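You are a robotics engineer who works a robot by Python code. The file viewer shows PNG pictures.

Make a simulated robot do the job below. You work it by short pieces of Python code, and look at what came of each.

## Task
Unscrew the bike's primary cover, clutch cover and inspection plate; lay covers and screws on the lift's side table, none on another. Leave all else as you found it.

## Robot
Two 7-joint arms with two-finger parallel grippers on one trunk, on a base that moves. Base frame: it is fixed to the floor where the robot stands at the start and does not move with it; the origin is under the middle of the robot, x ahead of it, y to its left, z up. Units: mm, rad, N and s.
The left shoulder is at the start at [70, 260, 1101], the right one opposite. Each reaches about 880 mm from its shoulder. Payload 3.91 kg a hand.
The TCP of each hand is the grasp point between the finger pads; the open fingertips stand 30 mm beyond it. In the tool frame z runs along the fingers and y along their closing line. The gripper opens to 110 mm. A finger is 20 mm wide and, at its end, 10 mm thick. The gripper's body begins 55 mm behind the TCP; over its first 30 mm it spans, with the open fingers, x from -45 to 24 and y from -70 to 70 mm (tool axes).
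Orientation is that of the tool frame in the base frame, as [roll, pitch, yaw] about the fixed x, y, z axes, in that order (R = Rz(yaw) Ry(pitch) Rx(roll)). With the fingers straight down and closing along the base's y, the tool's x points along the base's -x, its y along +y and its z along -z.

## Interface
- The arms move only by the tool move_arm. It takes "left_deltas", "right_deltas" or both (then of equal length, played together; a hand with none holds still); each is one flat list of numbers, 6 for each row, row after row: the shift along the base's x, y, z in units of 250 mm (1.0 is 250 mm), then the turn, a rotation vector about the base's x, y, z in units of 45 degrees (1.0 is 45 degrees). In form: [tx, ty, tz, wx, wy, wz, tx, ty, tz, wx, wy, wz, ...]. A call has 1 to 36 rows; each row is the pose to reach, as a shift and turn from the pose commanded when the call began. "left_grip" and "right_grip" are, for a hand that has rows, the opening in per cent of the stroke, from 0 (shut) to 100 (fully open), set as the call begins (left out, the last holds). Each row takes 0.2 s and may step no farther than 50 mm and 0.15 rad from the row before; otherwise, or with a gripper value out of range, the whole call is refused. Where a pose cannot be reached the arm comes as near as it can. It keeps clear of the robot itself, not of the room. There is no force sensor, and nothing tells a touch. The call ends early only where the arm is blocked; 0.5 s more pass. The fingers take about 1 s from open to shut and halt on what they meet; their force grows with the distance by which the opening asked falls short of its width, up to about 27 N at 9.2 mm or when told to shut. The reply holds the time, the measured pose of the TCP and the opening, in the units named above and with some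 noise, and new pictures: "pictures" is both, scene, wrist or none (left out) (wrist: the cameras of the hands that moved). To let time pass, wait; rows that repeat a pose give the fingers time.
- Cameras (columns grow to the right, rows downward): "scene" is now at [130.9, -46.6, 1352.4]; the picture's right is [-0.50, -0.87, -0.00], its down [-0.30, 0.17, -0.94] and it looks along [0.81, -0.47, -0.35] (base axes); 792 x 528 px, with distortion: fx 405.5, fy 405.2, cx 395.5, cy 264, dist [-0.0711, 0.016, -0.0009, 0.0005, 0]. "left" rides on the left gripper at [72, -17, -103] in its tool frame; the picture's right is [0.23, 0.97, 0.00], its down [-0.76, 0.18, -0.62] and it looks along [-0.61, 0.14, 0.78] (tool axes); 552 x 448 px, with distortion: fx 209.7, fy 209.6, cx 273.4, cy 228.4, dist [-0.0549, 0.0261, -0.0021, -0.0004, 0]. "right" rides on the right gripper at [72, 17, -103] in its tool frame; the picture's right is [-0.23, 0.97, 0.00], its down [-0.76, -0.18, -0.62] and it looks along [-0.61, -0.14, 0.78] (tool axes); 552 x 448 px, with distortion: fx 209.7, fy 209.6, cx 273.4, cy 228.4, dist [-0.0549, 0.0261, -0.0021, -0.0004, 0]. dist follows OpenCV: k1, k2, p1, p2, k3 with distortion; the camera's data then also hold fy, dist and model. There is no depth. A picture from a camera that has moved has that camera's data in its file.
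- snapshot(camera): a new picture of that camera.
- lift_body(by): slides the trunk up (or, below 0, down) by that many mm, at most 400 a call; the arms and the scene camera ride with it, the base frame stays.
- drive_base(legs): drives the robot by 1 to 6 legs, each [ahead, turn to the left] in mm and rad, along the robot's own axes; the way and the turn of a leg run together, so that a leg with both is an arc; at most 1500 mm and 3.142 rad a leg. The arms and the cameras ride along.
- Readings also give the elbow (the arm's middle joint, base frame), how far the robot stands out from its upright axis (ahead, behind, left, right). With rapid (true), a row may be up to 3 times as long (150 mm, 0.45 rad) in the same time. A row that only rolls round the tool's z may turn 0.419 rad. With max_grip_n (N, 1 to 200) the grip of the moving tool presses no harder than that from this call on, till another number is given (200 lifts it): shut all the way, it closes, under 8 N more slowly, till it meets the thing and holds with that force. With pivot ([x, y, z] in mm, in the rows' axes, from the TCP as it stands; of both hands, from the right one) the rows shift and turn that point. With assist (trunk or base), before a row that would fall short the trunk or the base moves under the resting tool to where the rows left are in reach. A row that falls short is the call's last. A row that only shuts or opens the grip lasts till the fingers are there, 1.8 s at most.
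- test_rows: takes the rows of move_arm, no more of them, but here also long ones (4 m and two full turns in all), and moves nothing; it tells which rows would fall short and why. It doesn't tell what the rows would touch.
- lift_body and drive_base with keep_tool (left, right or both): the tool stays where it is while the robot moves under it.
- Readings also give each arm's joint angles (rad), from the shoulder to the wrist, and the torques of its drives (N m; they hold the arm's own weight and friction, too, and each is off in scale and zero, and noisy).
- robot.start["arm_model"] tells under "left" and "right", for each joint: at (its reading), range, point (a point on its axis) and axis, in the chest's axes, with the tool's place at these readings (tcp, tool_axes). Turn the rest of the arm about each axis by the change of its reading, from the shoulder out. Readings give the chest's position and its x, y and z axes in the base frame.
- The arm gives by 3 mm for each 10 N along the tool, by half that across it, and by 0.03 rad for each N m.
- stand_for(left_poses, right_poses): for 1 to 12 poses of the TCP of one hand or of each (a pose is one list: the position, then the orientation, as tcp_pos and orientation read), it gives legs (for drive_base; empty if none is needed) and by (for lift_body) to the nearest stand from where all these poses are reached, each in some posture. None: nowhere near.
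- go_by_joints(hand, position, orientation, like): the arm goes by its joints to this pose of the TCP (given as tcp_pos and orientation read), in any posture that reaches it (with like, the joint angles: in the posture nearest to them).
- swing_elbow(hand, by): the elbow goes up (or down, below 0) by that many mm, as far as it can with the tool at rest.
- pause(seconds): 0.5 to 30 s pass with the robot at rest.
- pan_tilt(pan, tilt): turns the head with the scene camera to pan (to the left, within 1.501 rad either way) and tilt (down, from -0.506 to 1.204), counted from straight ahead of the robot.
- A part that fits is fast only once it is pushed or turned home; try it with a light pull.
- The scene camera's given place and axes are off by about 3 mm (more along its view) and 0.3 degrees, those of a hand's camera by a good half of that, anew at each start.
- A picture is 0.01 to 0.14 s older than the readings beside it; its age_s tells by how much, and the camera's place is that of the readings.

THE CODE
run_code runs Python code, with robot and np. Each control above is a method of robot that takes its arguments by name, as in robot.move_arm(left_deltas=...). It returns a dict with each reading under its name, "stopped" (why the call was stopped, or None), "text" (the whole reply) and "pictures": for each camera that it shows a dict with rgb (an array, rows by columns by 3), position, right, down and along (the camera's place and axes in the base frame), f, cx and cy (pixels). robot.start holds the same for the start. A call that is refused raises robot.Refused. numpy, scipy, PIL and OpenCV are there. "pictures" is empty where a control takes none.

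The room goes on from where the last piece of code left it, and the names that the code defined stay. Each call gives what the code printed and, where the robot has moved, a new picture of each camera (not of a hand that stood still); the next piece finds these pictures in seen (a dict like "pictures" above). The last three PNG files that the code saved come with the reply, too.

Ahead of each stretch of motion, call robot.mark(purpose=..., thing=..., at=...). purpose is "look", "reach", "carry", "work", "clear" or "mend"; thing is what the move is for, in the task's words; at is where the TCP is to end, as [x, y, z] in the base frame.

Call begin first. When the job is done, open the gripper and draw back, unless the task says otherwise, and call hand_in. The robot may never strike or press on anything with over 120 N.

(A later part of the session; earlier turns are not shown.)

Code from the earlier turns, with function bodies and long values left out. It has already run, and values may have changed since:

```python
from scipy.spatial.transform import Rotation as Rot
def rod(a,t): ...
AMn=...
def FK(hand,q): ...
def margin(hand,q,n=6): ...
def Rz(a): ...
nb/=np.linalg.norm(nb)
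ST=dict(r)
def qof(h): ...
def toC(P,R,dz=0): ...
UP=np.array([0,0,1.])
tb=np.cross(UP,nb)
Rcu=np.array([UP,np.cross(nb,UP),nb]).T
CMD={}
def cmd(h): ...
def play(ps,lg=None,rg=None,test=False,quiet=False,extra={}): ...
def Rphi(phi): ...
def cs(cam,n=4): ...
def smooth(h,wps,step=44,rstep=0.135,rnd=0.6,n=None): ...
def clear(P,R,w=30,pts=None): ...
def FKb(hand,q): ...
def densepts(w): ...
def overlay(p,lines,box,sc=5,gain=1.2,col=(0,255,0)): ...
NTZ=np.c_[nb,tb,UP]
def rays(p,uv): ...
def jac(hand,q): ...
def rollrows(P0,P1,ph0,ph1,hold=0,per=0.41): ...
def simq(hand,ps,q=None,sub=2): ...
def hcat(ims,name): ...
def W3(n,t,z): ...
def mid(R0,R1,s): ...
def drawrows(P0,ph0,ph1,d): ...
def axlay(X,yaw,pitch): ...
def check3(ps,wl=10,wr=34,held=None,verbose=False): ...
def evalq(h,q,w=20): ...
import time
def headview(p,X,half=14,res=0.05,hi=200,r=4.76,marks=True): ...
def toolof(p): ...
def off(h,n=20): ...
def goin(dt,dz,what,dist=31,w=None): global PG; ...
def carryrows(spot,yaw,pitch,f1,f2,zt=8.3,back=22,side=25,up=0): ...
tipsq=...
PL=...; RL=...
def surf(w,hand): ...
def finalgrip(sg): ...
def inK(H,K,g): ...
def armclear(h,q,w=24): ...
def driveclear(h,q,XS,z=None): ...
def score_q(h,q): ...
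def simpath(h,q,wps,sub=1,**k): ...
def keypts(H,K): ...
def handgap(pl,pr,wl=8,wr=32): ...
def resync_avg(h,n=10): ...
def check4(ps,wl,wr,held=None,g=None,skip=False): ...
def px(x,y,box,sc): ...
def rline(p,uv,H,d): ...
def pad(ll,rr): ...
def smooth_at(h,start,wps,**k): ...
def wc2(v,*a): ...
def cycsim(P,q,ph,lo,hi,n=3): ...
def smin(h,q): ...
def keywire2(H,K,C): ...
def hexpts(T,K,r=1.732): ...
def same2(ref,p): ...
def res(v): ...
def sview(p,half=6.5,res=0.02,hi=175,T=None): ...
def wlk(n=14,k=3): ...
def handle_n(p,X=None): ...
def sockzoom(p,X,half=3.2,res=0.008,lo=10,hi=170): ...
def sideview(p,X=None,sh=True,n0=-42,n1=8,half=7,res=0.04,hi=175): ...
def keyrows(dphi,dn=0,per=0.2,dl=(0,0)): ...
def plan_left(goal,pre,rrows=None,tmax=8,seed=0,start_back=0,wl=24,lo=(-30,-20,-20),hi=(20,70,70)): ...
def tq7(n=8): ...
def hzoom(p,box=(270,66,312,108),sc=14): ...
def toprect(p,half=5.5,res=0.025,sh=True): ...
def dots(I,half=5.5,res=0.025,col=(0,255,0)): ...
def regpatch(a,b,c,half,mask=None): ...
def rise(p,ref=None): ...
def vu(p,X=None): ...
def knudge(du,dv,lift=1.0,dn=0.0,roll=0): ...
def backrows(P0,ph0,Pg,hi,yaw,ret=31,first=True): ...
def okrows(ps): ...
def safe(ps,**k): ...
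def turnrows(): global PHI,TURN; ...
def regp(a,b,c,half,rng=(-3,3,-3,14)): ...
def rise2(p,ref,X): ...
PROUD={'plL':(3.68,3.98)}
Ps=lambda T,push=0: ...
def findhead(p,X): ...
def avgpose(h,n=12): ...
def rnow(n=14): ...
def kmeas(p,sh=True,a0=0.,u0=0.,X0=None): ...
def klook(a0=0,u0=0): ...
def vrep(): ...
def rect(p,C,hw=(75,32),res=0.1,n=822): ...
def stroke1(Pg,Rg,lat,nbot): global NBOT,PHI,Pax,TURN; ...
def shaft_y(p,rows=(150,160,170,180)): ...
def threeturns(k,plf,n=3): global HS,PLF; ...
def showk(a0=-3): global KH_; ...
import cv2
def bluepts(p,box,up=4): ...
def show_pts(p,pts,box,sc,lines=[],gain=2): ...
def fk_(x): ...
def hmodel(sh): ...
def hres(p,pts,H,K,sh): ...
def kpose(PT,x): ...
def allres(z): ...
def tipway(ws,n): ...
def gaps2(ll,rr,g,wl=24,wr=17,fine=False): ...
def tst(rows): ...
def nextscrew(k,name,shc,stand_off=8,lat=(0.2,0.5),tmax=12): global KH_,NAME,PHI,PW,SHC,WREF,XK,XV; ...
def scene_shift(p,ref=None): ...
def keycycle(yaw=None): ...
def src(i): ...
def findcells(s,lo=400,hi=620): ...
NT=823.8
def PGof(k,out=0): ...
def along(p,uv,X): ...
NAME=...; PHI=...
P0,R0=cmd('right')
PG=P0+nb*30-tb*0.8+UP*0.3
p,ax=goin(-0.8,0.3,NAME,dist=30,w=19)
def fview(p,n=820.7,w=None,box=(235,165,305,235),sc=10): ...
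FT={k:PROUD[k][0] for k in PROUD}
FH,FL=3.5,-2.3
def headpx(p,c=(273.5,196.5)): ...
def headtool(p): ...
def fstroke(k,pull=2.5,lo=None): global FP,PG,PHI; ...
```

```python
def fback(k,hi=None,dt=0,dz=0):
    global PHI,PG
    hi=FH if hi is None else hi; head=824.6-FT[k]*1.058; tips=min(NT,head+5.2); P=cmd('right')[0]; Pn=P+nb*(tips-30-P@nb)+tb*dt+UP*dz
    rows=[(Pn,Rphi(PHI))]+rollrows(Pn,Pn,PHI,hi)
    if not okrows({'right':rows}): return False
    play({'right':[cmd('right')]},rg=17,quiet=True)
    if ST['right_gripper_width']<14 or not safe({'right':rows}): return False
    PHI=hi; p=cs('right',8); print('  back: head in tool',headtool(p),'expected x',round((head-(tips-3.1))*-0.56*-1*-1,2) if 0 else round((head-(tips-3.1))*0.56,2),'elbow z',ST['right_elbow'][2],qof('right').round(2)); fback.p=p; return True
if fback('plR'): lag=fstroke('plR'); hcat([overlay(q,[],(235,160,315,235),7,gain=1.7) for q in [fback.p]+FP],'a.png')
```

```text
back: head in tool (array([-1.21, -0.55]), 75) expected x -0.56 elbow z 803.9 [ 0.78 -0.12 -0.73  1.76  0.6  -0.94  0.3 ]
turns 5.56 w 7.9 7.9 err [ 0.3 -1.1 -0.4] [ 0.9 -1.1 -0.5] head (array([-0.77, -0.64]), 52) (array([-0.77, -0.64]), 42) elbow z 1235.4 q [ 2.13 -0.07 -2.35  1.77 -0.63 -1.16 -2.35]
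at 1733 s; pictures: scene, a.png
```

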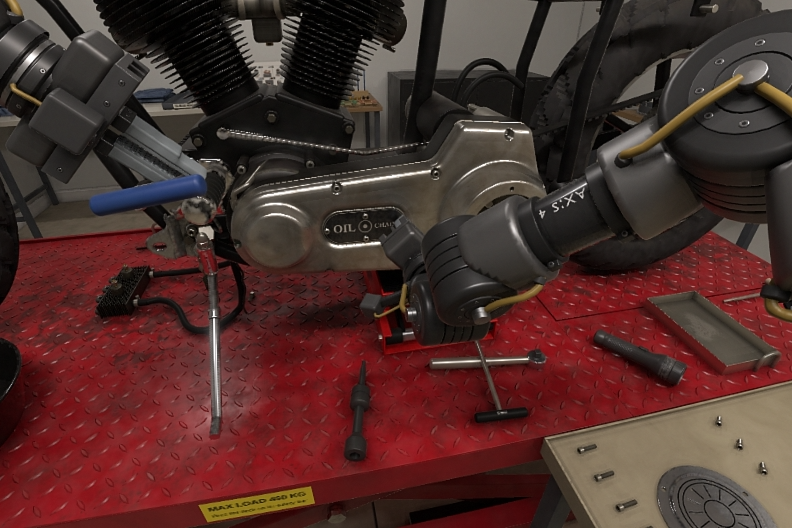

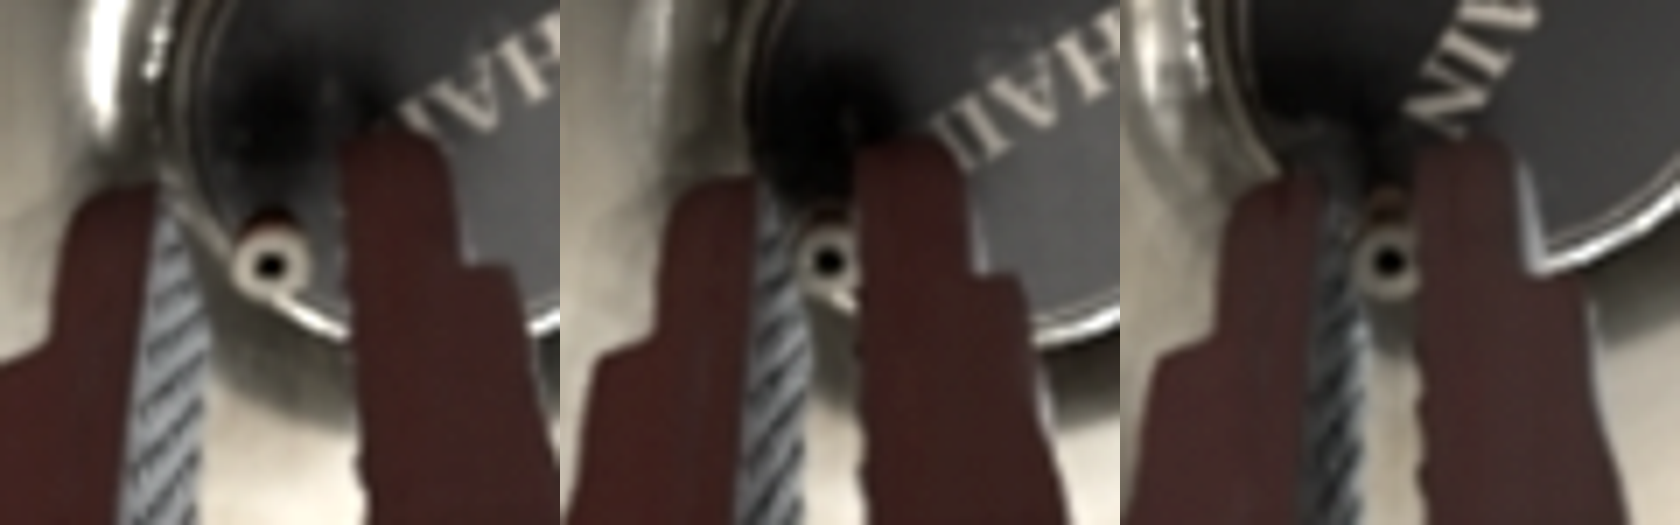

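```python
P,R=cmd('right'); robot.mark(purpose='work',thing='draw out the '+NAME,at=[float(v) for v in P-nb*3])
safe({'right':[(P-nb*1.5,R),(P-nb*3,R)]}); pc=cs('right',16); print(((toolof(pc)[0]-cmd('right')[0])@NTZ).round(2),headtool(pc),ST['right_gripper_width'])
hcat([overlay(q,[],(235,140,335,235),7,gain=1.9) for q in [FP[1],pc]],'a.png')
```

```text
[-0.09 -1.48  0.9 ] (array([-0.77, -0.64]), 41) 7.9
at 1733 s; pictures: scene, right, a.png
```

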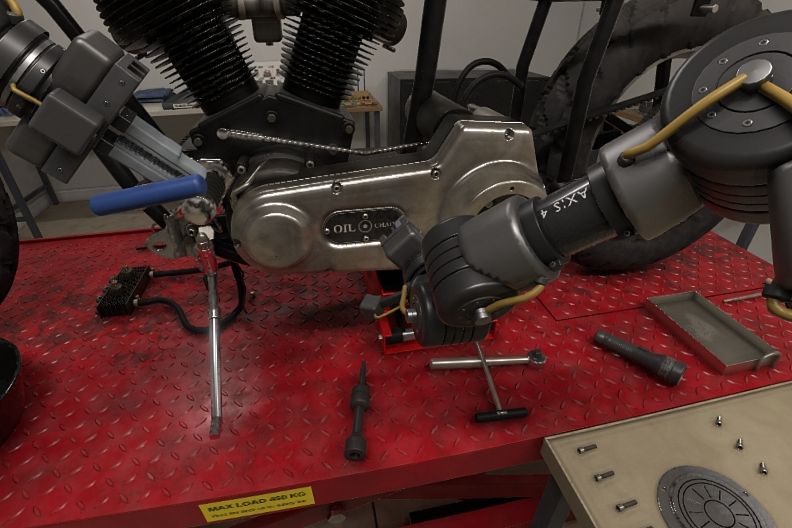

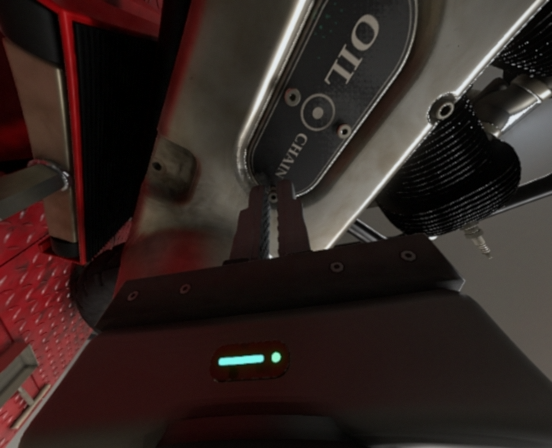

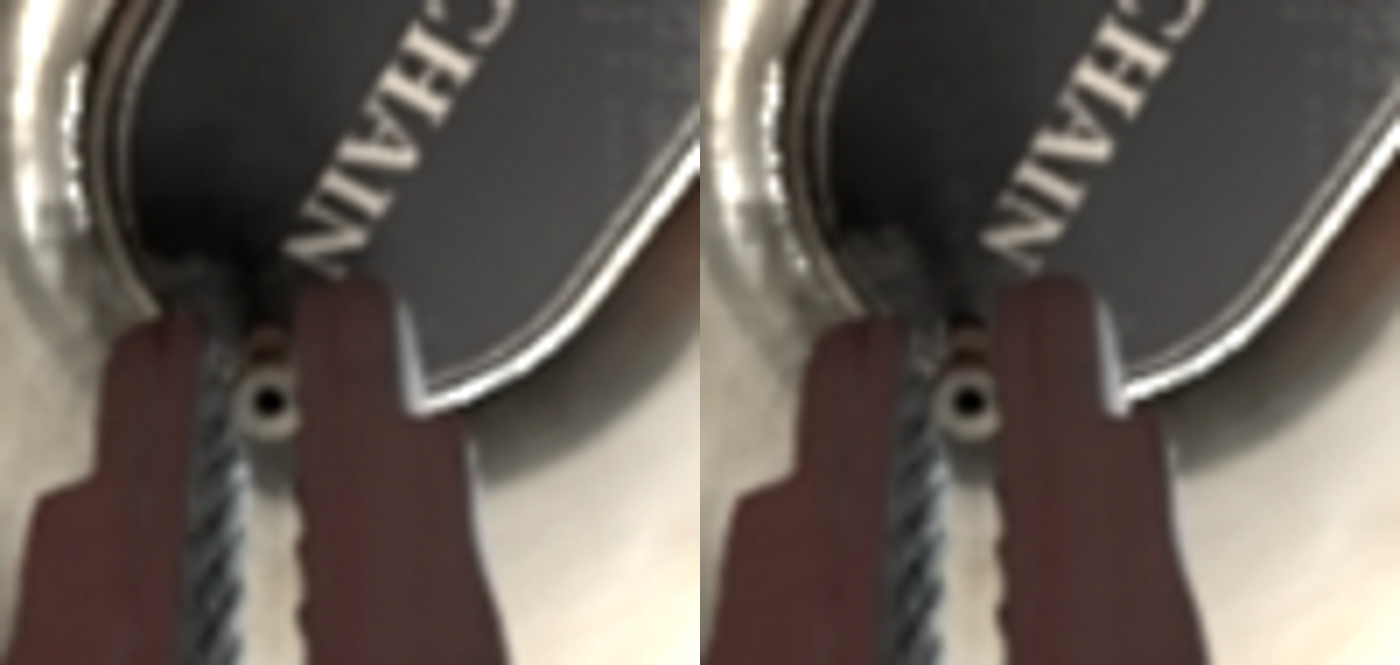

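```python
qlow=np.array([0.78,-0.12,-0.73,1.76,0.6,-0.94,0.3]); pts=FKb('right',qlow)[2]; print((pts@NTZ).round(),evalq('right',qlow)); print(AMn['right']['rg'].round(2))
def simq2(hand,ps,q=None,sub=3,mg=0.1):
    """least-norm steps; a joint near its end stays there"""
    q=(qof(hand) if q is None else q).copy(); out=[]; sc=np.r_[1e-3*np.ones(3),np.ones(3)]; rg=AMn[hand]['rg']
    for P,R in ps:
        Pc,Rc_=toC(P,R)
        for it in range(sub+2):
            Pf,Rf,_,_=FK(hand,q); e=np.r_[Pc-Pf,Rot.from_matrix(Rc_@Rf.T).as_rotvec()]*(1/(sub-it) if it<sub else 1); J=jac(hand,q)*sc[:,None]; dq=np.linalg.pinv(J)@(e*sc)
            over=np.maximum(rg[:,0]+mg-(q+dq),(q+dq)-rg[:,1]+mg); j=over.argmax()
            if over[j]>0:
                v=np.linalg.svd(J)[2][-1]; tgt=np.clip(q[j]+dq[j],rg[j,0]+mg,rg[j,1]-mg)
                if abs(v[j])>0.05: dq=dq+v*np.clip((tgt-q[j]-dq[j])/v[j],-0.4,0.4)
            q=q+dq
        out.append(q.copy())
    return np.array(out)
P,R=cmd('right'); Q=simq2('right',rollrows(P,P,-2.3,3.5)); print([int(FKb('right',q)[2][3][2]) for q in Q],Q[-1].round(2)); Q2=simq2('right',rollrows(P,P,3.5,-2.3),Q[-1]); print([int(FKb('right',q)[2][3][2]) for q in Q2],Q2[-1].round(2))
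```

```text
[[ 155. -595. 1056.]
 [ 137. -665. 1056.]
 [ 217. -671.  976.]
 [ 423. -670.  807.]
 [ 560. -547.  952.]
 [ 605. -551. 1015.]
 [ 660. -550. 1015.]] (np.float64(0.28143), np.float64(9.16409689560544), np.float64(33.79677400937355))
[[-1.15  2.97]
 [-0.4   2.57]
 [-2.57  2.57]
 [ 0.03  2.51]
 [-1.47  1.47]
 [-2.01  2.01]
 [-3.    3.  ]]
[1213, 1189, 1165, 1140, 1114, 1087, 1058, 1025, 990, 953, 917, 882, 852, 827, 808] [ 0.79 -0.08 -0.79  1.79  0.66 -0.97  0.31]
[827, 852, 881, 915, 951, 987, 1022, 1055, 1085, 1112, 1138, 1163, 1187, 1211, 1233] [ 2.12 -0.05 -2.31  1.79 -0.66 -1.18 -2.36]
at 1733 s; pictures: none, as the robot has not moved
```

```python
simq_old=simq; simq=simq2
def bestcarry(spot,pitches=(45,),yaws=(-0.5,-0.8,-1.1),f1s=(0.5,1.2,1.9),f2s=(0.05,0.3),sides=(60,130),ups=(0,),zt=8.8,show=4):
    out=[]
    for pitch in pitches:
     for yaw in yaws:
      for f1 in f1s:
       for f2 in f2s:
        for side in sides:
         for up in ups:
          rows,PL_,RL_=carryrows(spot,yaw,pitch,f1,f2,zt=zt,back=18,side=side,up=up); Q=simq('right',rows,sub=2); E=np.array([evalq('right',q) for q in Q]).min(0)
          if np.linalg.norm(FKb('right',Q[-1])[0]-PL_)>3: continue
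          ev=min(clear(P,R,pts=densepts(9)[::3]*[1,-1,1])[0] for P,R in rows[2:-6]); ez=np.array([FKb('right',q)[2][3] for q in Q]); ew=np.linalg.norm(np.diff(ez,axis=0),axis=1).sum()
          out.append((round(min(E[0],0.2)*200+min(E[2],90)*0.4+min(E[1],60)*0.3+min(ev,25)-len(rows)*0.8-ew*0.02,1),len(rows),E.round(2),round(ev),round(ew),(pitch,yaw,f1,f2,side,up),Q[-1].round(2),rows,PL_,RL_))
    out.sort(key=lambda x:-x[0]); [print(o[:7]) for o in out[:show]]; return out[0]
t0=time.time(); BC=bestcarry((431,-1035)); print(time.time()-t0)
```

```text
(np.float64(14.1), 34, array([ 0.04, 93.83, 37.88]), 14, 659, (45, -1.1, 1.9, 0.05, 60, 0), array([ 0.69,  1.21, -1.43,  2.19,  1.37, -1.79, -2.37]))
(np.float64(2.4), 32, array([-0.03, 93.83, 38.15]), 14, 670, (45, -1.1, 1.2, 0.05, 60, 0), array([ 0.64,  1.21, -1.36,  2.19,  1.33, -1.78, -2.36]))
(np.float64(0.1), 32, array([ 0.05, 93.83, 37.88]), -4, 689, (45, -1.1, 1.2, 0.05, 130, 0), array([ 0.69,  1.21, -1.43,  2.19,  1.37, -1.79, -2.37]))
(np.float64(-1.3), 33, array([ 0.06, 93.83, 37.88]), -6, 661, (45, -1.1, 1.9, 0.05, 130, 0), array([ 0.69,  1.21, -1.43,  2.19,  1.37, -1.79, -2.37]))
4.663378953933716
at 1733 s; pictures: none, as the robot has not moved
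```

```python
for spot in((560,-1095),(517,-1095),(431,-1035),(560,-985)):
    print(spot); bestcarry(spot,pitches=(45,62),yaws=(-0.1,-0.5,-0.9),f1s=(1.2,2.0),f2s=(0.05,0.4),sides=(50,),show=3)
```

```text
(560, -1095)
(np.float64(55.8), 35, array([ 0.13, 93.8 , 87.8 ]), 20, 792, (45, -0.1, 2.0, 0.05, 50, 0), array([ 0.31,  1.19, -0.26,  1.61, -0.82, -0.32, -1.76]))
(np.float64(-31.1), 32, array([  0.06, -35.11, -33.11]), 19, 673, (62, -0.9, 1.2, 0.05, 50, 0), array([ 0.49,  0.38,  0.28,  1.62,  0.13, -1.74, -2.9 ]))
(np.float64(-34.6), 35, array([  0.06, -35.14, -33.14]), 19, 682, (62, -0.9, 2.0, 0.05, 50, 0), array([ 0.49,  0.38,  0.28,  1.62,  0.13, -1.74, -2.9 ]))
(517, -1095)
(np.float64(-48.7), 30, array([  0.1 , -69.14, -67.14]), 19, 826, (45, -0.9, 1.2, 0.05, 50, 0), array([ 0.21,  0.43,  0.22,  1.89,  0.31, -1.5 , -2.9 ]))
(np.float64(-52.2), 35, array([  0.1 , -69.14, -67.14]), 20, 803, (45, -0.9, 2.0, 0.05, 50, 0), array([ 0.21,  0.43,  0.22,  1.89,  0.31, -1.5 , -2.9 ]))
(np.float64(-55.5), 32, array([  0.01, -52.58, -50.58]), 19, 755, (62, -0.9, 1.2, 0.05, 50, 0), array([ 0.42,  0.34,  0.44,  1.75, -0.02, -1.79, -2.89]))
(431, -1035)
(np.float64(-26.2), 30, array([  0.01, -10.14,  -8.14]), 20, 872, (45, -0.9, 1.2, 0.05, 50, 0), array([-0.08,  0.8 , -0.18,  2.23,  0.98, -1.62, -2.9 ]))
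(np.float64(-32.9), 35, array([ -0.  , -10.14,  -8.14]), 20, 862, (45, -0.9, 2.0, 0.05, 50, 0), array([-0.08,  0.8 , -0.18,  2.23,  0.98, -1.62, -2.9 ]))
(np.float64(-61.8), 34, array([ -0.13, -10.14,  -8.14]), 17, 935, (45, -0.9, 1.2, 0.4, 50, 0), array([-0.08,  0.8 , -0.18,  2.23,  0.98, -1.62, -2.9 ]))
(560, -985)
(np.float64(22.9), 33, array([ 0.09, 39.17, 31.64]), 19, 614, (45, -0.9, 2.0, 0.05, 50, 0), array([ 0.55,  0.85, -0.93,  1.97,  1.08, -1.74, -2.63]))
(np.float64(18.4), 30, array([ 0.09, 24.06, 26.06]), 20, 627, (45, -0.9, 1.2, 0.05, 50, 0), array([ 0.48,  0.82, -0.79,  1.98,  0.91, -1.72, -2.56]))
(np.float64(-25.3), 31, array([-0.06, 11.99, 13.99]), 17, 743, (45, -0.9, 1.2, 0.4, 50, 0), array([ 0.42,  0.79, -0.67,  1.99,  0.76, -1.71, -2.5 ]))
at 1733 s; pictures: none, as the robot has not moved
```

```python
def laypose(spot,yaw,pitch,rho,prot=7.4,rs=2.4,gap=1.2):
    _,R=axlay(np.zeros(3),yaw,np.radians(pitch)); R=R@Rz(rho); low=max(10*abs(R[2,0])+14*abs(R[2,1]),prot*abs(R[2,2])+rs*np.cos(np.radians(pitch)))
    return W3(*spot,721.0+gap+low)-R[:,2]*30,R
def carry2(spot,yaw,pitch,rho,f2,side,up,out=70,back=14,**k):
    P,R=cmd('right'); PL_,RL_=laypose(spot,yaw,pitch,rho,**k); rows=[(P-nb*back*0.35,R),(P-nb*back,R)]; old=CMD['right']; CMD['right']=rows[-1]
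    rows+=smooth('right',[(P-nb*out-tb*side+UP*up,mid(R,RL_,f2)),(PL_+UP*70-RL_[:,2]*8,RL_),(PL_+UP*16,RL_)],rnd=0.9)+[(PL_+UP*6,RL_),(PL_+UP*1.5,RL_),(PL_,RL_)]
    CMD['right']=old; return rows,PL_,RL_
DP9=densepts(9)[::3]*[1,-1,1]
def bestcarry(spot,tmax=14,seed=0,rho=(-2.6,0.6),show=4,pit=(48,62),**k):
    rng=np.random.default_rng(seed); out=[]; t0=time.time(); lo=np.array([-1.6,pit[0],rho[0],0,20,-30]); hi=np.array([0.6,pit[1],rho[1],0.45,120,60])
    while time.time()-t0<tmax:
        a=rng.uniform(lo,hi) if (time.time()-t0<tmax*0.5 or not out) else np.clip(max(out,key=lambda x:x[0])[5]+rng.normal(0,0.08,6)*(hi-lo),lo,hi)
        rows,PL_,RL_=carry2(spot,*a,**k); Q=simq('right',rows,sub=1)
        if np.linalg.norm(FKb('right',Q[-1])[0]-PL_)>3: continue
        E=np.array([evalq('right',q) for q in Q[2:]]).min(0); ev=min(clear(P,R,pts=DP9)[0] for P,R in rows[3:-6]); ez=np.array([FKb('right',q)[2][3] for q in Q]); ew=np.linalg.norm(np.diff(ez,axis=0),axis=1).sum(); me=margin('right',Q[-1],7)
        out.append((round(min(E[0],0.2)*150+min(me,0.4)*40+min(E[2],110)*0.4+min(E[1],60)*0.3+min(ev,25)-len(rows)*0.8-ew*0.03,1),len(rows),E.round(2),round(ev),round(ew),a.round(2),Q[-1].round(2),rows,PL_,RL_))
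    out.sort(key=lambda x:-x[0]); print(len(out)); [print(o[:7]) for o in out[:show]]; return out[0]
BC=bestcarry((431,-1035),show=2); BC2=bestcarry((560,-1095),show=2)
```

```text
143
(np.float64(79.4), 25, array([  0.11, 116.33, 110.33]), 26, 676, array([ 0.59, 52.7 , -0.47,  0.26, 41.23, 33.56]), array([ 1.69,  1.6 , -2.01,  1.72, -0.72,  0.33, -2.6 ]))
(np.float64(79.0), 25, array([  0.11, 117.45, 111.45]), 28, 688, array([ 0.6 , 53.27, -0.45,  0.26, 34.06, 17.69]), array([ 1.72,  1.6 , -2.03,  1.71, -0.74,  0.33, -2.59]))
138
(np.float64(83.1), 24, array([  0.14, 111.09, 105.09]), 26, 641, array([ 0.08, 49.76, -1.  ,  0.19, 42.94, 60.  ]), array([ 1.69,  1.34, -2.11,  1.54, -0.44,  0.04, -2.56]))
(np.float64(83.0), 24, array([  0.19, 110.64, 104.64]), 23, 589, array([ 0.16, 49.65, -1.15,  0.1 , 48.31, 60.  ]), array([ 1.65,  1.34, -2.06,  1.49, -0.46,  0.14, -2.81]))
at 1733 s; pictures: none, as the robot has not moved
```

```python
def docarry(B,wl=8):
    global PL,RL
    rows,PL,RL=B[7:10]; c_=check3({'right':rows},wl=wl,wr=9)
    if c_[0]<15 or c_[3]<15 or c_[4]<40: print('NOT MOVED'); return False
    if not okrows({'right':rows}): return False
    robot.mark(purpose='carry',thing=NAME+' to the side table',at=[float(v) for v in PL])
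    if not safe({'right':rows}): return False
    p,d=off('right',8); print(ST['right_gripper_width'],ST['right_elbow'],qof('right').round(2),headtool(p)); overlay(p,[],(195,130,355,260),6,gain=1.3).save('a.png'); return True
docarry(BC2)
```

```text
rows 24 {'arms': 186.0, 'envL': 77.0, 'envR': -6.0, 'forearms': 111.0, 'furn': 105.0, 'mgL': 0.32, 'mgR': 0.1} qL [ 2.37  0.92 -1.59  1.86 -1.15  0.64  0.11] qR [ 1.66  1.34 -2.06  1.54 -0.46  0.04 -2.57]
right avg TCP [  539.8 -1094.8   756.3] - cmd [-0.86 -0.18  0.12]
7.9 [258.8, -1023.7, 1053.3] [ 1.69  1.34 -2.1   1.54 -0.45  0.04 -2.56] (array([-0.97, -0.22]), 29)
at 1738 s; pictures: scene, right, a.png
```

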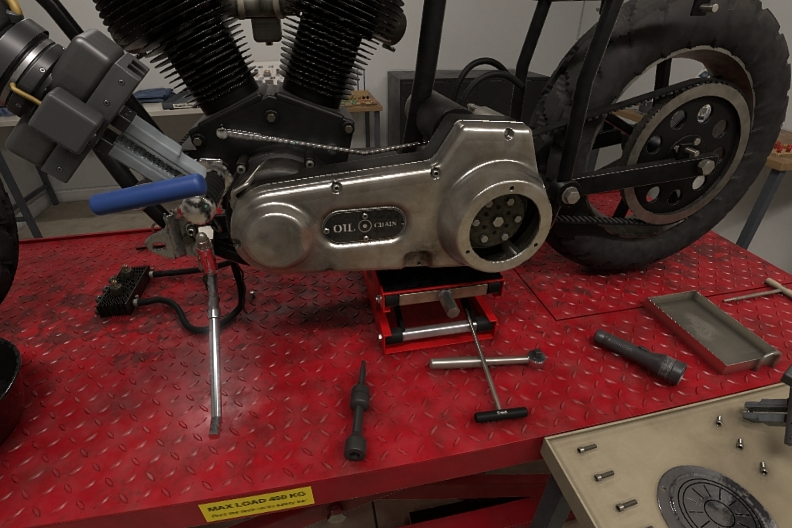

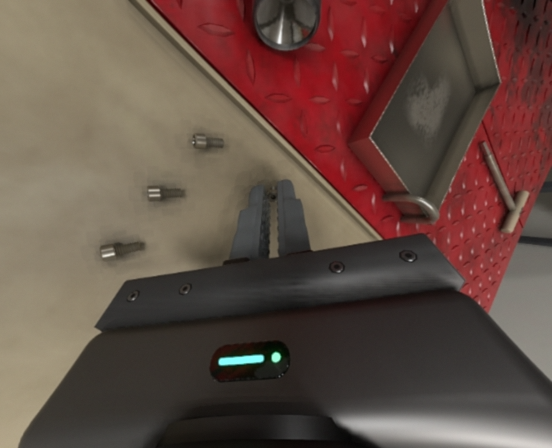

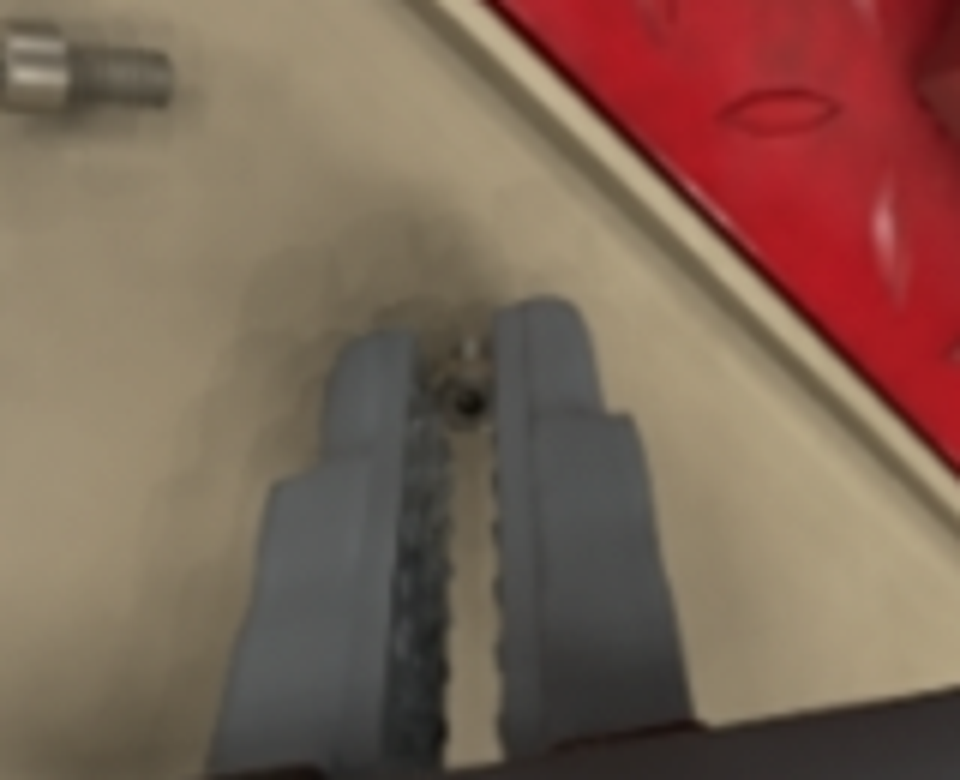

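```python
def phi_of(R):
    """roll of the tool when its axis is swung to the bike by the shortest way"""
    z=R[:,2]; c=np.cross(z,nb); s=np.linalg.norm(c); Rn=rod(c/s,np.arctan2(s,z@nb))@R if s>1e-6 else R; M=Rcu.T@Rn; return np.arctan2(M[1,0],M[0,0])
def backway(Pb,ph,roll,lift=110,k1=130,k2=90,ph0=None):
    P,R=cmd('right'); ph0=phi_of(R) if ph0 is None else ph0; rows=[(P+UP*8-R[:,2]*3,R),(P+UP*38-R[:,2]*10,R)]; Pa=P+UP*lift-R[:,2]*14; rows+=[((rows[-1][0]+Pa)/2,R@Rz(0.12)),(Pa,R@Rz(0.25))]
    n=int(np.ceil(roll/0.41)); rows+=[(Pa,R@Rz(0.25+roll*i/n)) for i in range(1,n+1)]; Ra=R@Rz(-ph0); p1=ph0+0.25+roll; sw=Rot.from_matrix(Ra@Rphi(0).T).magnitude()
    N=int(np.ceil(max(np.hypot(sw,ph-p1)/0.118,np.linalg.norm(Pb-Pa)/40*1.25)))
    for i in range(1,N+1):
        u=i/N; s=u-0.4*np.sin(2*np.pi*u)/(2*np.pi); sr=u-0.15*np.sin(2*np.pi*u)/(2*np.pi)
        rows.append(((1-s)**3*Pa+3*s*(1-s)**2*(Pa+UP*k1)+3*s*s*(1-s)*(Pb-nb*k2)+s**3*Pb,mid(Ra,Rphi(0),sr)@Rz(p1+(ph-p1)*sr)))
    return rows
def strokesim(PG,q,ph):
    Q=simq('right',[(PG-nb*15,Rphi(ph)),(PG,Rphi(ph))],q,sub=2); a=ph; Q1=[]; q=Q[-1]
    while q[6]>-2.72 and ph-a<6.9: a-=0.2; q=simq('right',[(PG,Rphi(a))],q,sub=1)[0]; Q1.append(q)
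    b=a; Q2=[]
    while b-a<6.0:
        qn=simq('right',[(PG,Rphi(b+0.2))],q,sub=1)[0]; e=evalq('right',qn)
        if e[2]<75 or e[1]<40 or qn[6]>2.8: break
        b+=0.2; q=qn; Q2.append(q)
    return round(a,2),round(b,2),Q[-1].round(2),np.array([evalq('right',x) for x in Q1]).min(0).round(2)
def planscrew(k,phs=(3.0,3.5,4.0),rolls=(2.4,3.2,4.0)):
    o={}
    for ph in phs:
        for roll in rolls:
            rows=backway(PGof(k,30),ph,roll); Q=simq('right',rows,sub=2); E=np.array([evalq('right',q) for q in Q]).min(0); ev=min(clear(P,R,pts=DP9)[0] for P,R in rows[3:])
            s=strokesim(PGof(k),Q[-1],ph); print(ph,roll,len(rows),E.round(2),round(ev),'elbow',int(FKb('right',Q[-1])[2][3][2]),s,'turns',round((ph-s[0]+s[1]-s[0])/6.283,2)); o[ph,roll]=rows
    return o
print(phi_of(cmd('right')[1])); WY=planscrew('plB')
```

```text
-0.9906700205931028
3.0 2.4 31 [ -0.12 121.4  115.4 ] 25 elbow 1151 (-3.0, 2.6, array([ 1.96, -0.11, -2.12,  1.65, -0.77, -1.23,  2.83]), array([  0.1 , 145.51, 178.26])) turns 1.85
3.0 3.2 33 [ -0.2 121.4 115.4] 25 elbow 1149 (-3.0, 2.6, array([ 1.95, -0.1 , -2.11,  1.65, -0.76, -1.23,  2.81]), array([  0.1 , 145.16, 178.26])) turns 1.85
3.0 4.0 35 [ -0.46 121.4  115.4 ] 25 elbow 1141 (-3.0, 2.6, array([ 1.92, -0.07, -2.07,  1.66, -0.72, -1.25,  2.71]), array([  0.1 , 143.74, 178.26])) turns 1.85
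3.5 2.4 31 [ -0.41 121.4  115.4 ] 25 elbow 1123 (-3.1, 2.5, array([ 1.84,  0.01, -1.99,  1.68, -0.51, -1.3 ,  2.9 ]), array([  0.1 , 140.13, 178.26])) turns 1.94
3.5 3.2 33 [ -0.53 121.4  115.4 ] 25 elbow 1123 (-3.1, 2.5, array([ 1.84,  0.01, -1.99,  1.68, -0.51, -1.3 ,  2.9 ]), array([  0.1 , 140.13, 178.26])) turns 1.94
3.5 4.0 35 [ -1.04 121.4  115.4 ] 25 elbow 954 (-3.1, 2.3, array([ 1.25, -0.28, -0.96,  1.14, -2.66, -2.2 ,  3.96]), array([ -1.22, 142.73, 154.15])) turns 1.91
4.0 2.4 32 [ -0.7 121.4 115.4] 25 elbow 1100 (-3.0, 2.6, array([ 1.72,  0.08, -1.92,  1.7 , -0.11, -1.33,  2.9 ]), array([  0.1 , 137.09, 178.23])) turns 2.01
4.0 3.2 33 [ -2.34 121.4  115.4 ] 25 elbow 951 (-3.0, 2.2, array([ 1.26, -0.28, -0.97,  1.14, -2.66, -2.19,  4.47]), array([ -1.22, 142.73, 154.23])) turns 1.94
4.0 4.0 35 [ -1.22 121.4  115.4 ] 25 elbow 939 (-3.0, 2.4, array([ 1.23, -0.29, -0.91,  1.15, -2.66, -2.22,  4.4 ]), array([ -1.22, 142.82, 154.07])) turns 1.97
at 1738 s; pictures: none, as the robot has not moved
```

```python
WY=planscrew('plB',phs=(2.8,3.1),rolls=(0.8,1.6))
for kk in((3.1,0.8),(3.1,1.6)): print(simq('right',WY[kk],sub=2)[:,6].round(1))
```

```text
2.8 0.8 31 [  0.1 121.4 115.4] 25 elbow 1172 (-3.0, 2.6, array([ 2.01, -0.17, -2.19,  1.65, -0.84, -1.19,  2.8 ]), array([  0.1 , 146.41, 178.26])) turns 1.81
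2.8 1.6 29 [  0.1 121.4 115.4] 25 elbow 1175 (-3.0, 2.6, array([ 2.02, -0.18, -2.2 ,  1.64, -0.85, -1.18,  2.82]), array([  0.1 , 146.41, 178.26])) turns 1.81
3.1 0.8 33 [ -0.03 121.4  115.4 ] 25 elbow 1148 (-3.1, 2.5, array([ 1.95, -0.1 , -2.1 ,  1.66, -0.76, -1.24,  2.89]), array([  0.1 , 144.91, 178.26])) turns 1.88
3.1 1.6 29 [ -0.12 121.4  115.4 ] 25 elbow 1148 (-3.1, 2.5, array([ 1.95, -0.1 , -2.1 ,  1.66, -0.76, -1.24,  2.89]), array([  0.1 , 144.91, 178.26])) turns 1.88
[-2.6 -2.6 -2.4 -2.3 -1.9 -1.5 -1.4 -1.3 -1.2 -1.1 -0.9 -0.8 -0.6 -0.5 -0.3 -0.1  0.2  0.4  0.7  1.1  1.4  1.8  2.2  2.5  2.7  2.8  2.9  3.   3.
  2.9  2.9  2.9  2.9]
[-2.6 -2.6 -2.4 -2.3 -1.9 -1.5 -1.1 -0.7 -0.6 -0.5 -0.4 -0.3 -0.1  0.1  0.3  0.5  0.8  1.1  1.5  1.9  2.4  2.7  2.9  3.   3.1  3.1  2.9  2.9  2.9]
at 1738 s; pictures: none, as the robot has not moved
```

```python
def release(w=16):
    robot.mark(purpose='clear',thing='let go of the '+NAME,at=[float(v) for v in cmd('right')[0]+UP*38])
    play({'right':[cmd('right')]},rg=w,quiet=True); return cs('right',4)
def toscrew(k,name,ph=2.8,roll=1.6):
    global NAME,PHI
    rows=backway(PGof(k,30),ph,roll); c_=check3({'right':rows},wl=8,wr=17)
    if c_[0]<30 or c_[3]<15 or c_[4]<40 or c_[6]<0.03 or not okrows({'right':rows}): print('NOT MOVED'); return None
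    p0=release(); safe({'right':rows[:2]}); p1=cs('right',4); NAME=name; robot.mark(purpose='reach',thing=NAME,at=[float(v) for v in PGof(k)])
    if not safe({'right':rows[2:]},rg=18): return None
    PHI=ph; p,d=off('right',14); Pt,Rt=toolof(p); ax=Pt+nb*(820.7-Pt@nb); print(qof('right').round(2),ST['right_elbow'])
    hcat([overlay(p0,[],(225,150,325,240),5,gain=1.3),overlay(p1,[],(215,120,335,240),4,gain=1.3),headview(p,ax)],'a.png'); return p
p=toscrew('plB','inspection plate screw (bottom)')
```

```text
rows 29 {'arms': 150.0, 'envL': 78.0, 'envR': 2.0, 'forearms': 121.0, 'furn': 115.0, 'mgL': 0.32, 'mgR': 0.1} qL [ 2.37  0.92 -1.59  1.86 -1.15  0.64  0.11] qR [ 1.93 -0.12 -2.03  1.74 -1.13 -1.29  2.9 ]
Traceback (most recent call last):
  File "code649", line 12, in <module>
    p=toscrew('plB','inspection plate screw (bottom)')
  File "code649", line 9, in toscrew
    if not safe({'right':rows[2:]},rg=18): return None
           ~~~~^^^^^^^^^^^^^^^^^^^^^^^^^^
  File "code577", line 8, in safe
    r=play(ps,quiet=True,**k)
  File "code12", line 42, in play
    r=upd(robot.move_arm(**a,**extra))
          ~~~~~~~~~~~~~~^^^^^^^^^^^^^
Refused: row 15 steps farther than a row can; nothing moved
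at 1740 s; pictures: scene, right
```

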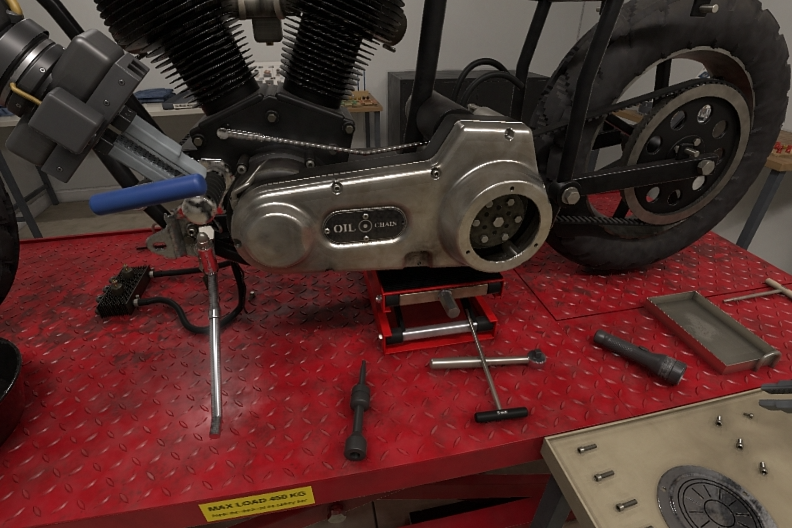

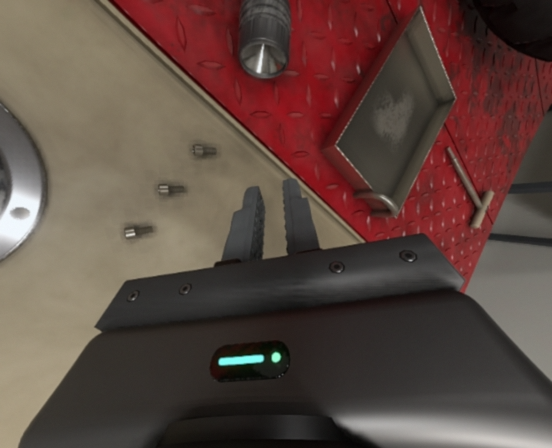

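```python
def backway(Pb,ph,roll,lift=110,k1=130,k2=90,start=None):
    P,R=cmd('right') if start is None else start; ph0=phi_of(R); rows=[(P+UP*8-R[:,2]*3,R),(P+UP*38-R[:,2]*10,R)]; Pa=P+UP*lift-R[:,2]*14; rows+=[((rows[-1][0]+Pa)/2,R@Rz(0.12)),(Pa,R@Rz(0.25))]
    n=int(np.ceil(roll/0.41)); rows+=[(Pa,R@Rz(0.25+roll*i/n)) for i in range(1,n+1)]; Ra=R@Rz(-ph0); p1=ph0+0.25+roll
    u=np.linspace(0,1,200)[:,None]; B=(1-u)**3*Pa+3*u*(1-u)**2*(Pa+UP*k1)+3*u*u*(1-u)*(Pb-nb*k2)+u**3*Pb; L=np.r_[0,np.cumsum(np.linalg.norm(np.diff(B,axis=0),axis=1))]
    for N in range(10,40):
        o=[rows[-1]]
        for i in range(1,N+1):
            u=i/N; s=u-0.3*np.sin(2*np.pi*u)/(2*np.pi); sr=u-0.1*np.sin(2*np.pi*u)/(2*np.pi)
            o.append((np.array([np.interp(s*L[-1],L,B[:,j]) for j in range(3)]),mid(Ra,Rphi(0),sr)@Rz(p1+(ph-p1)*sr)))
        if all(np.linalg.norm(a[0]-b[0])<47 and Rot.from_matrix(a[1]@b[1].T).magnitude()<0.143 for a,b in zip(o,o[1:])): break
    return rows+o[1:]
def toscrew(k,name,ph=2.8,roll=1.6,done=0):
    global NAME,PHI
    rows=backway(PGof(k,30),ph,roll,start=(PL,RL))[done:]; c_=check3({'right':rows},wl=8,wr=17)
    if c_[0]<30 or c_[3]<15 or c_[4]<40 or c_[6]<0.03 or not okrows({'right':rows}): print('NOT MOVED'); return None
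    p0=cs('right',3) if done else release(); NAME=name; robot.mark(purpose='reach',thing=NAME,at=[float(v) for v in PGof(k)])
    if not safe({'right':rows},rg=None if not done else 18): return None
    PHI=ph; p,d=off('right',14); Pt,Rt=toolof(p); ax=Pt+nb*(820.7-Pt@nb); print(qof('right').round(2),ST['right_elbow'])
    hcat([overlay(p0,[],(225,150,325,240),5,gain=1.3),headview(p,ax)],'a.png'); return p
p=toscrew('plB','inspection plate screw (bottom)',done=2)
```

```text
rows 26 {'arms': 163.0, 'envL': 78.0, 'envR': 25.0, 'forearms': 161.0, 'furn': 180.0, 'mgL': 0.32, 'mgR': -0.2} qL [ 2.37  0.92 -1.59  1.86 -1.15  0.64  0.11] qR [ 1.86 -0.05 -1.93  1.75 -1.02 -1.35  2.67]
NOT MOVED
at 1740 s; pictures: none, as the robot has not moved
```

```python
def toscrew(k,name,ph=2.8,done=0,rolls=(2.0,1.6,1.2,0.8,0.4),Pb=None,nh=820.7):
    global NAME,PHI
    Pb=PGof(k,30) if Pb is None else Pb; c=[]
    for roll in rolls:
        for k2 in(90,40):
            rows=backway(Pb,ph,roll,k2=k2,start=(PL,RL))[done:]; Q=simq('right',rows,sub=2); m=min(margin('right',q,7) for q in Q); c.append((min(m,0.08)*100-len(rows)*0.3+k2*0.005,round(m,2),len(rows),roll,k2,rows))
    c.sort(key=lambda x:-x[0]); print([x[1:5] for x in c[:3]]); rows=c[0][5]; c_=check3({'right':rows},wl=8,wr=17)
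    if c_[0]<30 or c_[3]<15 or c_[4]<40 or c_[6]<0.03 or len(rows)>36 or not okrows({'right':rows}): print('NOT MOVED'); return None
    p0=cs('right',3) if done else release(); NAME=name; robot.mark(purpose='reach',thing=NAME,at=[float(v) for v in Pb+nb*30])
    if not safe({'right':rows},rg=None if not done else 18): return None
    PHI=ph; p,d=off('right',14); Pt,Rt=toolof(p); ax=Pt+nb*(nh-Pt@nb); print(qof('right').round(2),ST['right_elbow'])
    hcat([overlay(p0,[],(225,150,325,240),5,gain=1.3),headview(p,ax)],'a.png'); return p
p=toscrew('plB','inspection plate screw (bottom)',done=2)
```

```text
[(np.float64(0.1), 25, 1.6, 40), (np.float64(0.1), 25, 1.2, 40), (np.float64(0.1), 26, 2.0, 40)]
rows 25 {'arms': 155.0, 'envL': 78.0, 'envR': 25.0, 'forearms': 165.0, 'furn': 180.0, 'mgL': 0.32, 'mgR': 0.1} qL [ 2.37  0.92 -1.59  1.86 -1.15  0.64  0.11] qR [ 1.91 -0.1  -2.    1.74 -1.1  -1.31  2.84]
right avg TCP [ 762.3 -493.6  992.9] - cmd [-1.52 -2.01 -0.4 ]
[ 1.84 -0.02 -1.9   1.76 -0.96 -1.36  2.58] [565.0, -673.2, 1145.1]
at 1746 s; pictures: scene, right, a.png
```

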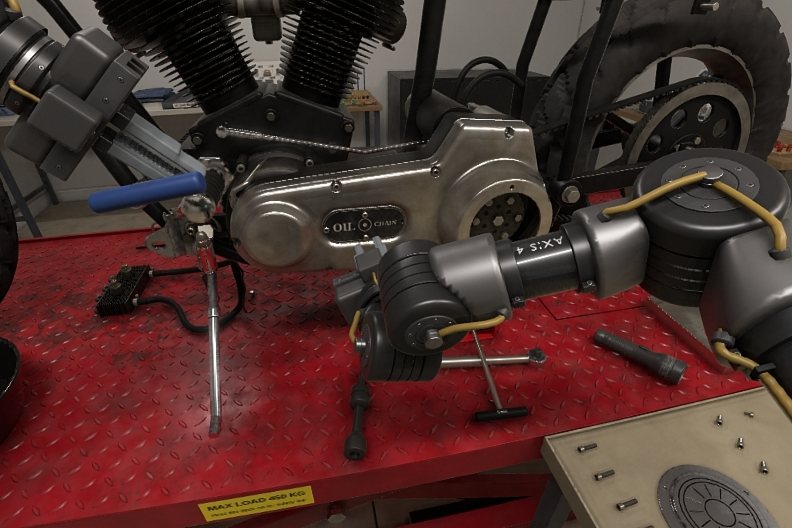

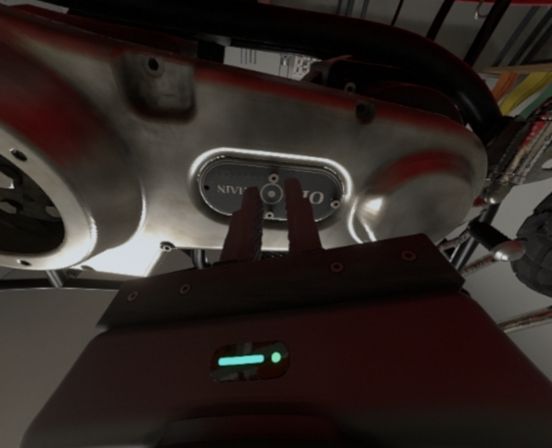

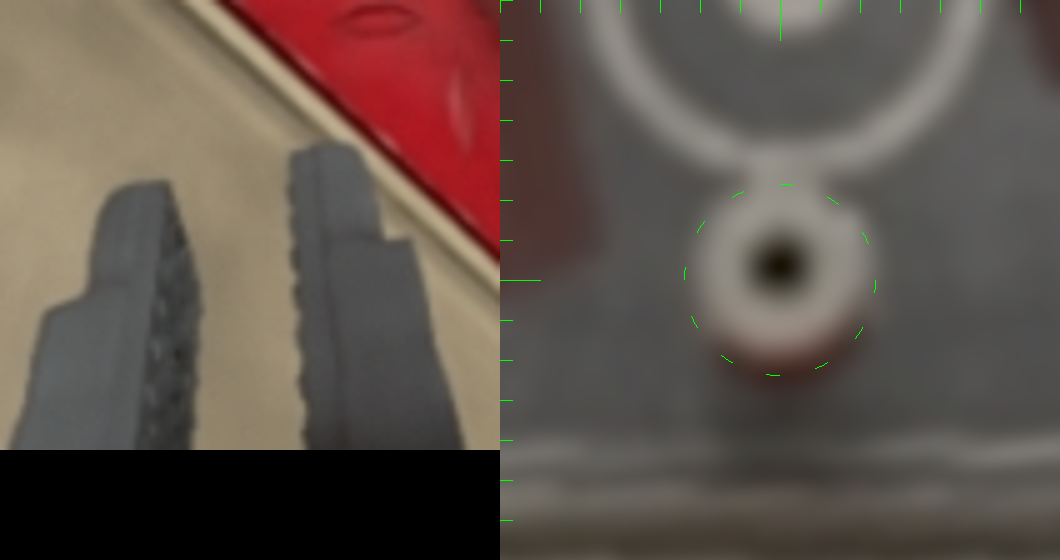

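```python
def goin2(dt,dz,dphi=0.39,dist=30,w=18):
    global PHI,PG
    P0,R0=cmd('right'); PG=P0+nb*dist+tb*dt+UP*dz; robot.mark(purpose='reach',thing=NAME,at=[float(v) for v in PG])
    rows=[(P0+nb*dist*s+(tb*dt+UP*dz)*k,Rphi(PHI+dphi*(i+1)/3)) for i,(s,k) in enumerate(((0.45,0.8),(0.85,1),(1,1)))]
    if not safe({'right':rows},rg=w): return None
    PHI+=dphi; p=cs('right',10); print('head in tool',headtool(p),'err',((toolof(p)[0]-PG)@NTZ).round(1),qof('right').round(2)); return p
def lims():
    PG=cmd('right')[0]; q=qof('right'); a=PHI
    while q[6]>-2.72 and PHI-a<6.3: a-=0.1; q=simq('right',[(PG,Rphi(a))],q,sub=1)[0]
    b=a
    while b-a<6.0:
        qn=simq('right',[(PG,Rphi(b+0.1))],q,sub=1)[0]; e=evalq('right',qn)
        if e[2]<75 or e[1]<40 or qn[6]>2.8 or FKb('right',qn)[2][3][2]<830: break
        b+=0.1; q=qn
    return round(a,2),round(b,2)
def spinfree(k,dt,dz,**kw):
    global FL,FH
    p=goin2(dt,dz,**kw)
    if p is None: return
    h=headtool(p); ims=[p]
    if np.abs(h[0]).max()<1.6 and h[1]>40:
        FL,FH=lims(); print(FL,FH); lag=fstroke(k,pull=0)
        if lag is not None and fback(k): ims.append(fback.p); lag=fstroke(k,pull=5); ims.append(FP[1])
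    hcat([overlay(q,[],(235,150,315,235),7,gain=1.8) for q in ims],'a.png')
spinfree('plB',0,0.4)
```

```text
head in tool (array([ 0.36, -0.47]), 73) err [ 0.5 -1.   0.6] [ 1.84  0.02 -1.97  1.68 -0.5  -1.29  2.56]
-3.01 2.59
turns 4.7 w 7.9 7.9 err [ 0.3 -0.9  0.5] [-0.4 -0.5  0.1] head (array([ 0.8 , -0.55]), 53) (array([ 0.54, -0.33]), 49) elbow z 1215.7 q [ 2.09 -0.26 -2.31  1.65 -0.9  -1.12 -2.8 ]
  back: head in tool (array([-0.81,  0.01]), 69) expected x -0.6 elbow z 858.8 [ 1.   -0.04 -1.19  1.64  0.87 -1.02 -0.33]
turns 5.59 w 7.8 7.8 err [-0.1 -1.4 -0.2] [-0.  -1.8  0.5] head (array([-0.81, -0.93]), 40) (array([-0.95, -0.77]), 48) elbow z 1211.7 q [ 2.07 -0.24 -2.28  1.66 -0.94 -1.14 -2.8 ]
at 1760 s; pictures: scene, right, a.png
```

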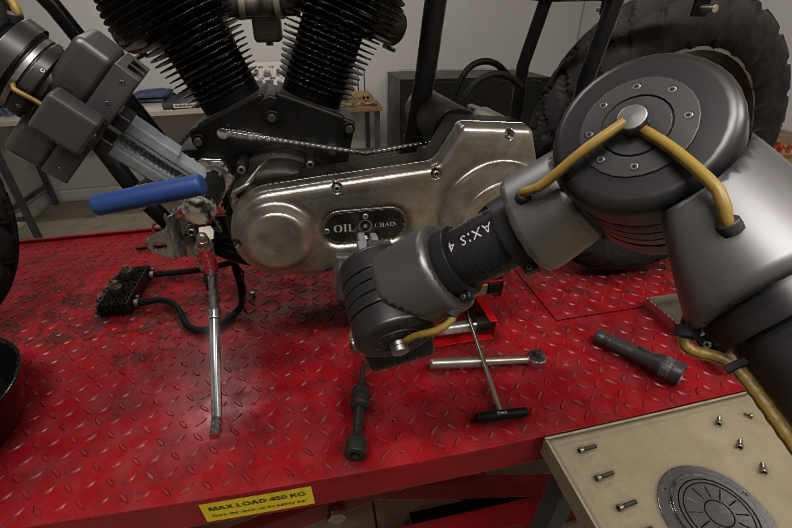

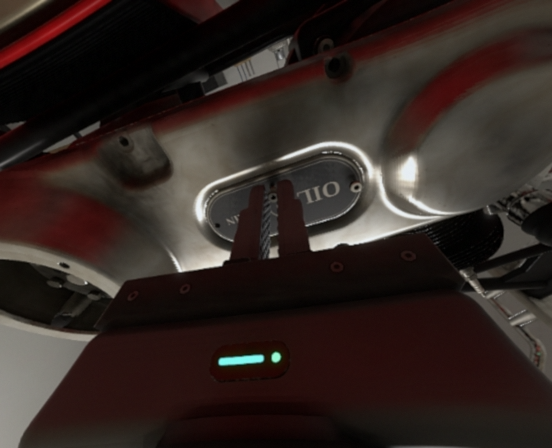

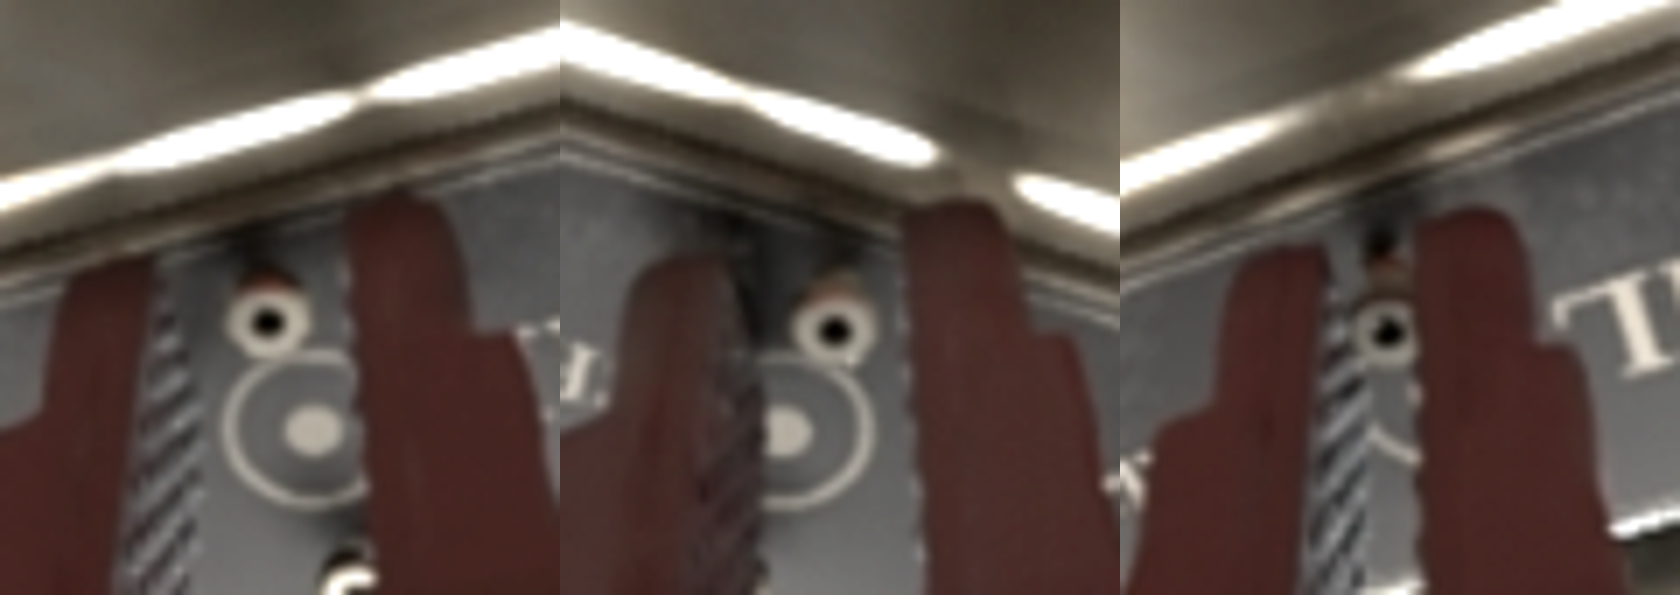

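```python
BC=bestcarry((515,-1095),show=2,rho=(-2.2,-0.3),tmax=16)
if BC[2][0]>0.07: docarry(BC)
```

```text
91
(np.float64(74.9), 29, array([  0.11, 127.73, 121.73]), 26, 687, array([  0.51,  58.36,  -0.55,   0.45, 108.14, -28.11]), array([ 1.76,  1.31, -2.12,  1.36, -0.72,  0.41, -2.59]))
(np.float64(74.4), 29, array([  0.11, 128.92, 122.92]), 26, 705, array([  0.48,  59.07,  -0.53,   0.45, 110.28, -25.43]), array([ 1.78,  1.31, -2.15,  1.37, -0.72,  0.39, -2.53]))
rows 29 {'arms': 142.0, 'envL': 76.0, 'envR': -6.0, 'forearms': 128.0, 'furn': 122.0, 'mgL': 0.32, 'mgR': 0.1} qL [ 2.37  0.92 -1.59  1.86 -1.15  0.64  0.11] qR [ 1.75  1.31 -2.12  1.36 -0.73  0.41 -2.59]
right avg TCP [  500.  -1102.1   758.5] - cmd [-0.56 -0.79  2.47]
7.9 [268.7, -1026.2, 1055.6] [ 1.75  1.31 -2.1   1.35 -0.74  0.41 -2.59] (array([0.02, 0.1 ]), 29)
at 1767 s; pictures: scene, right, a.png
```

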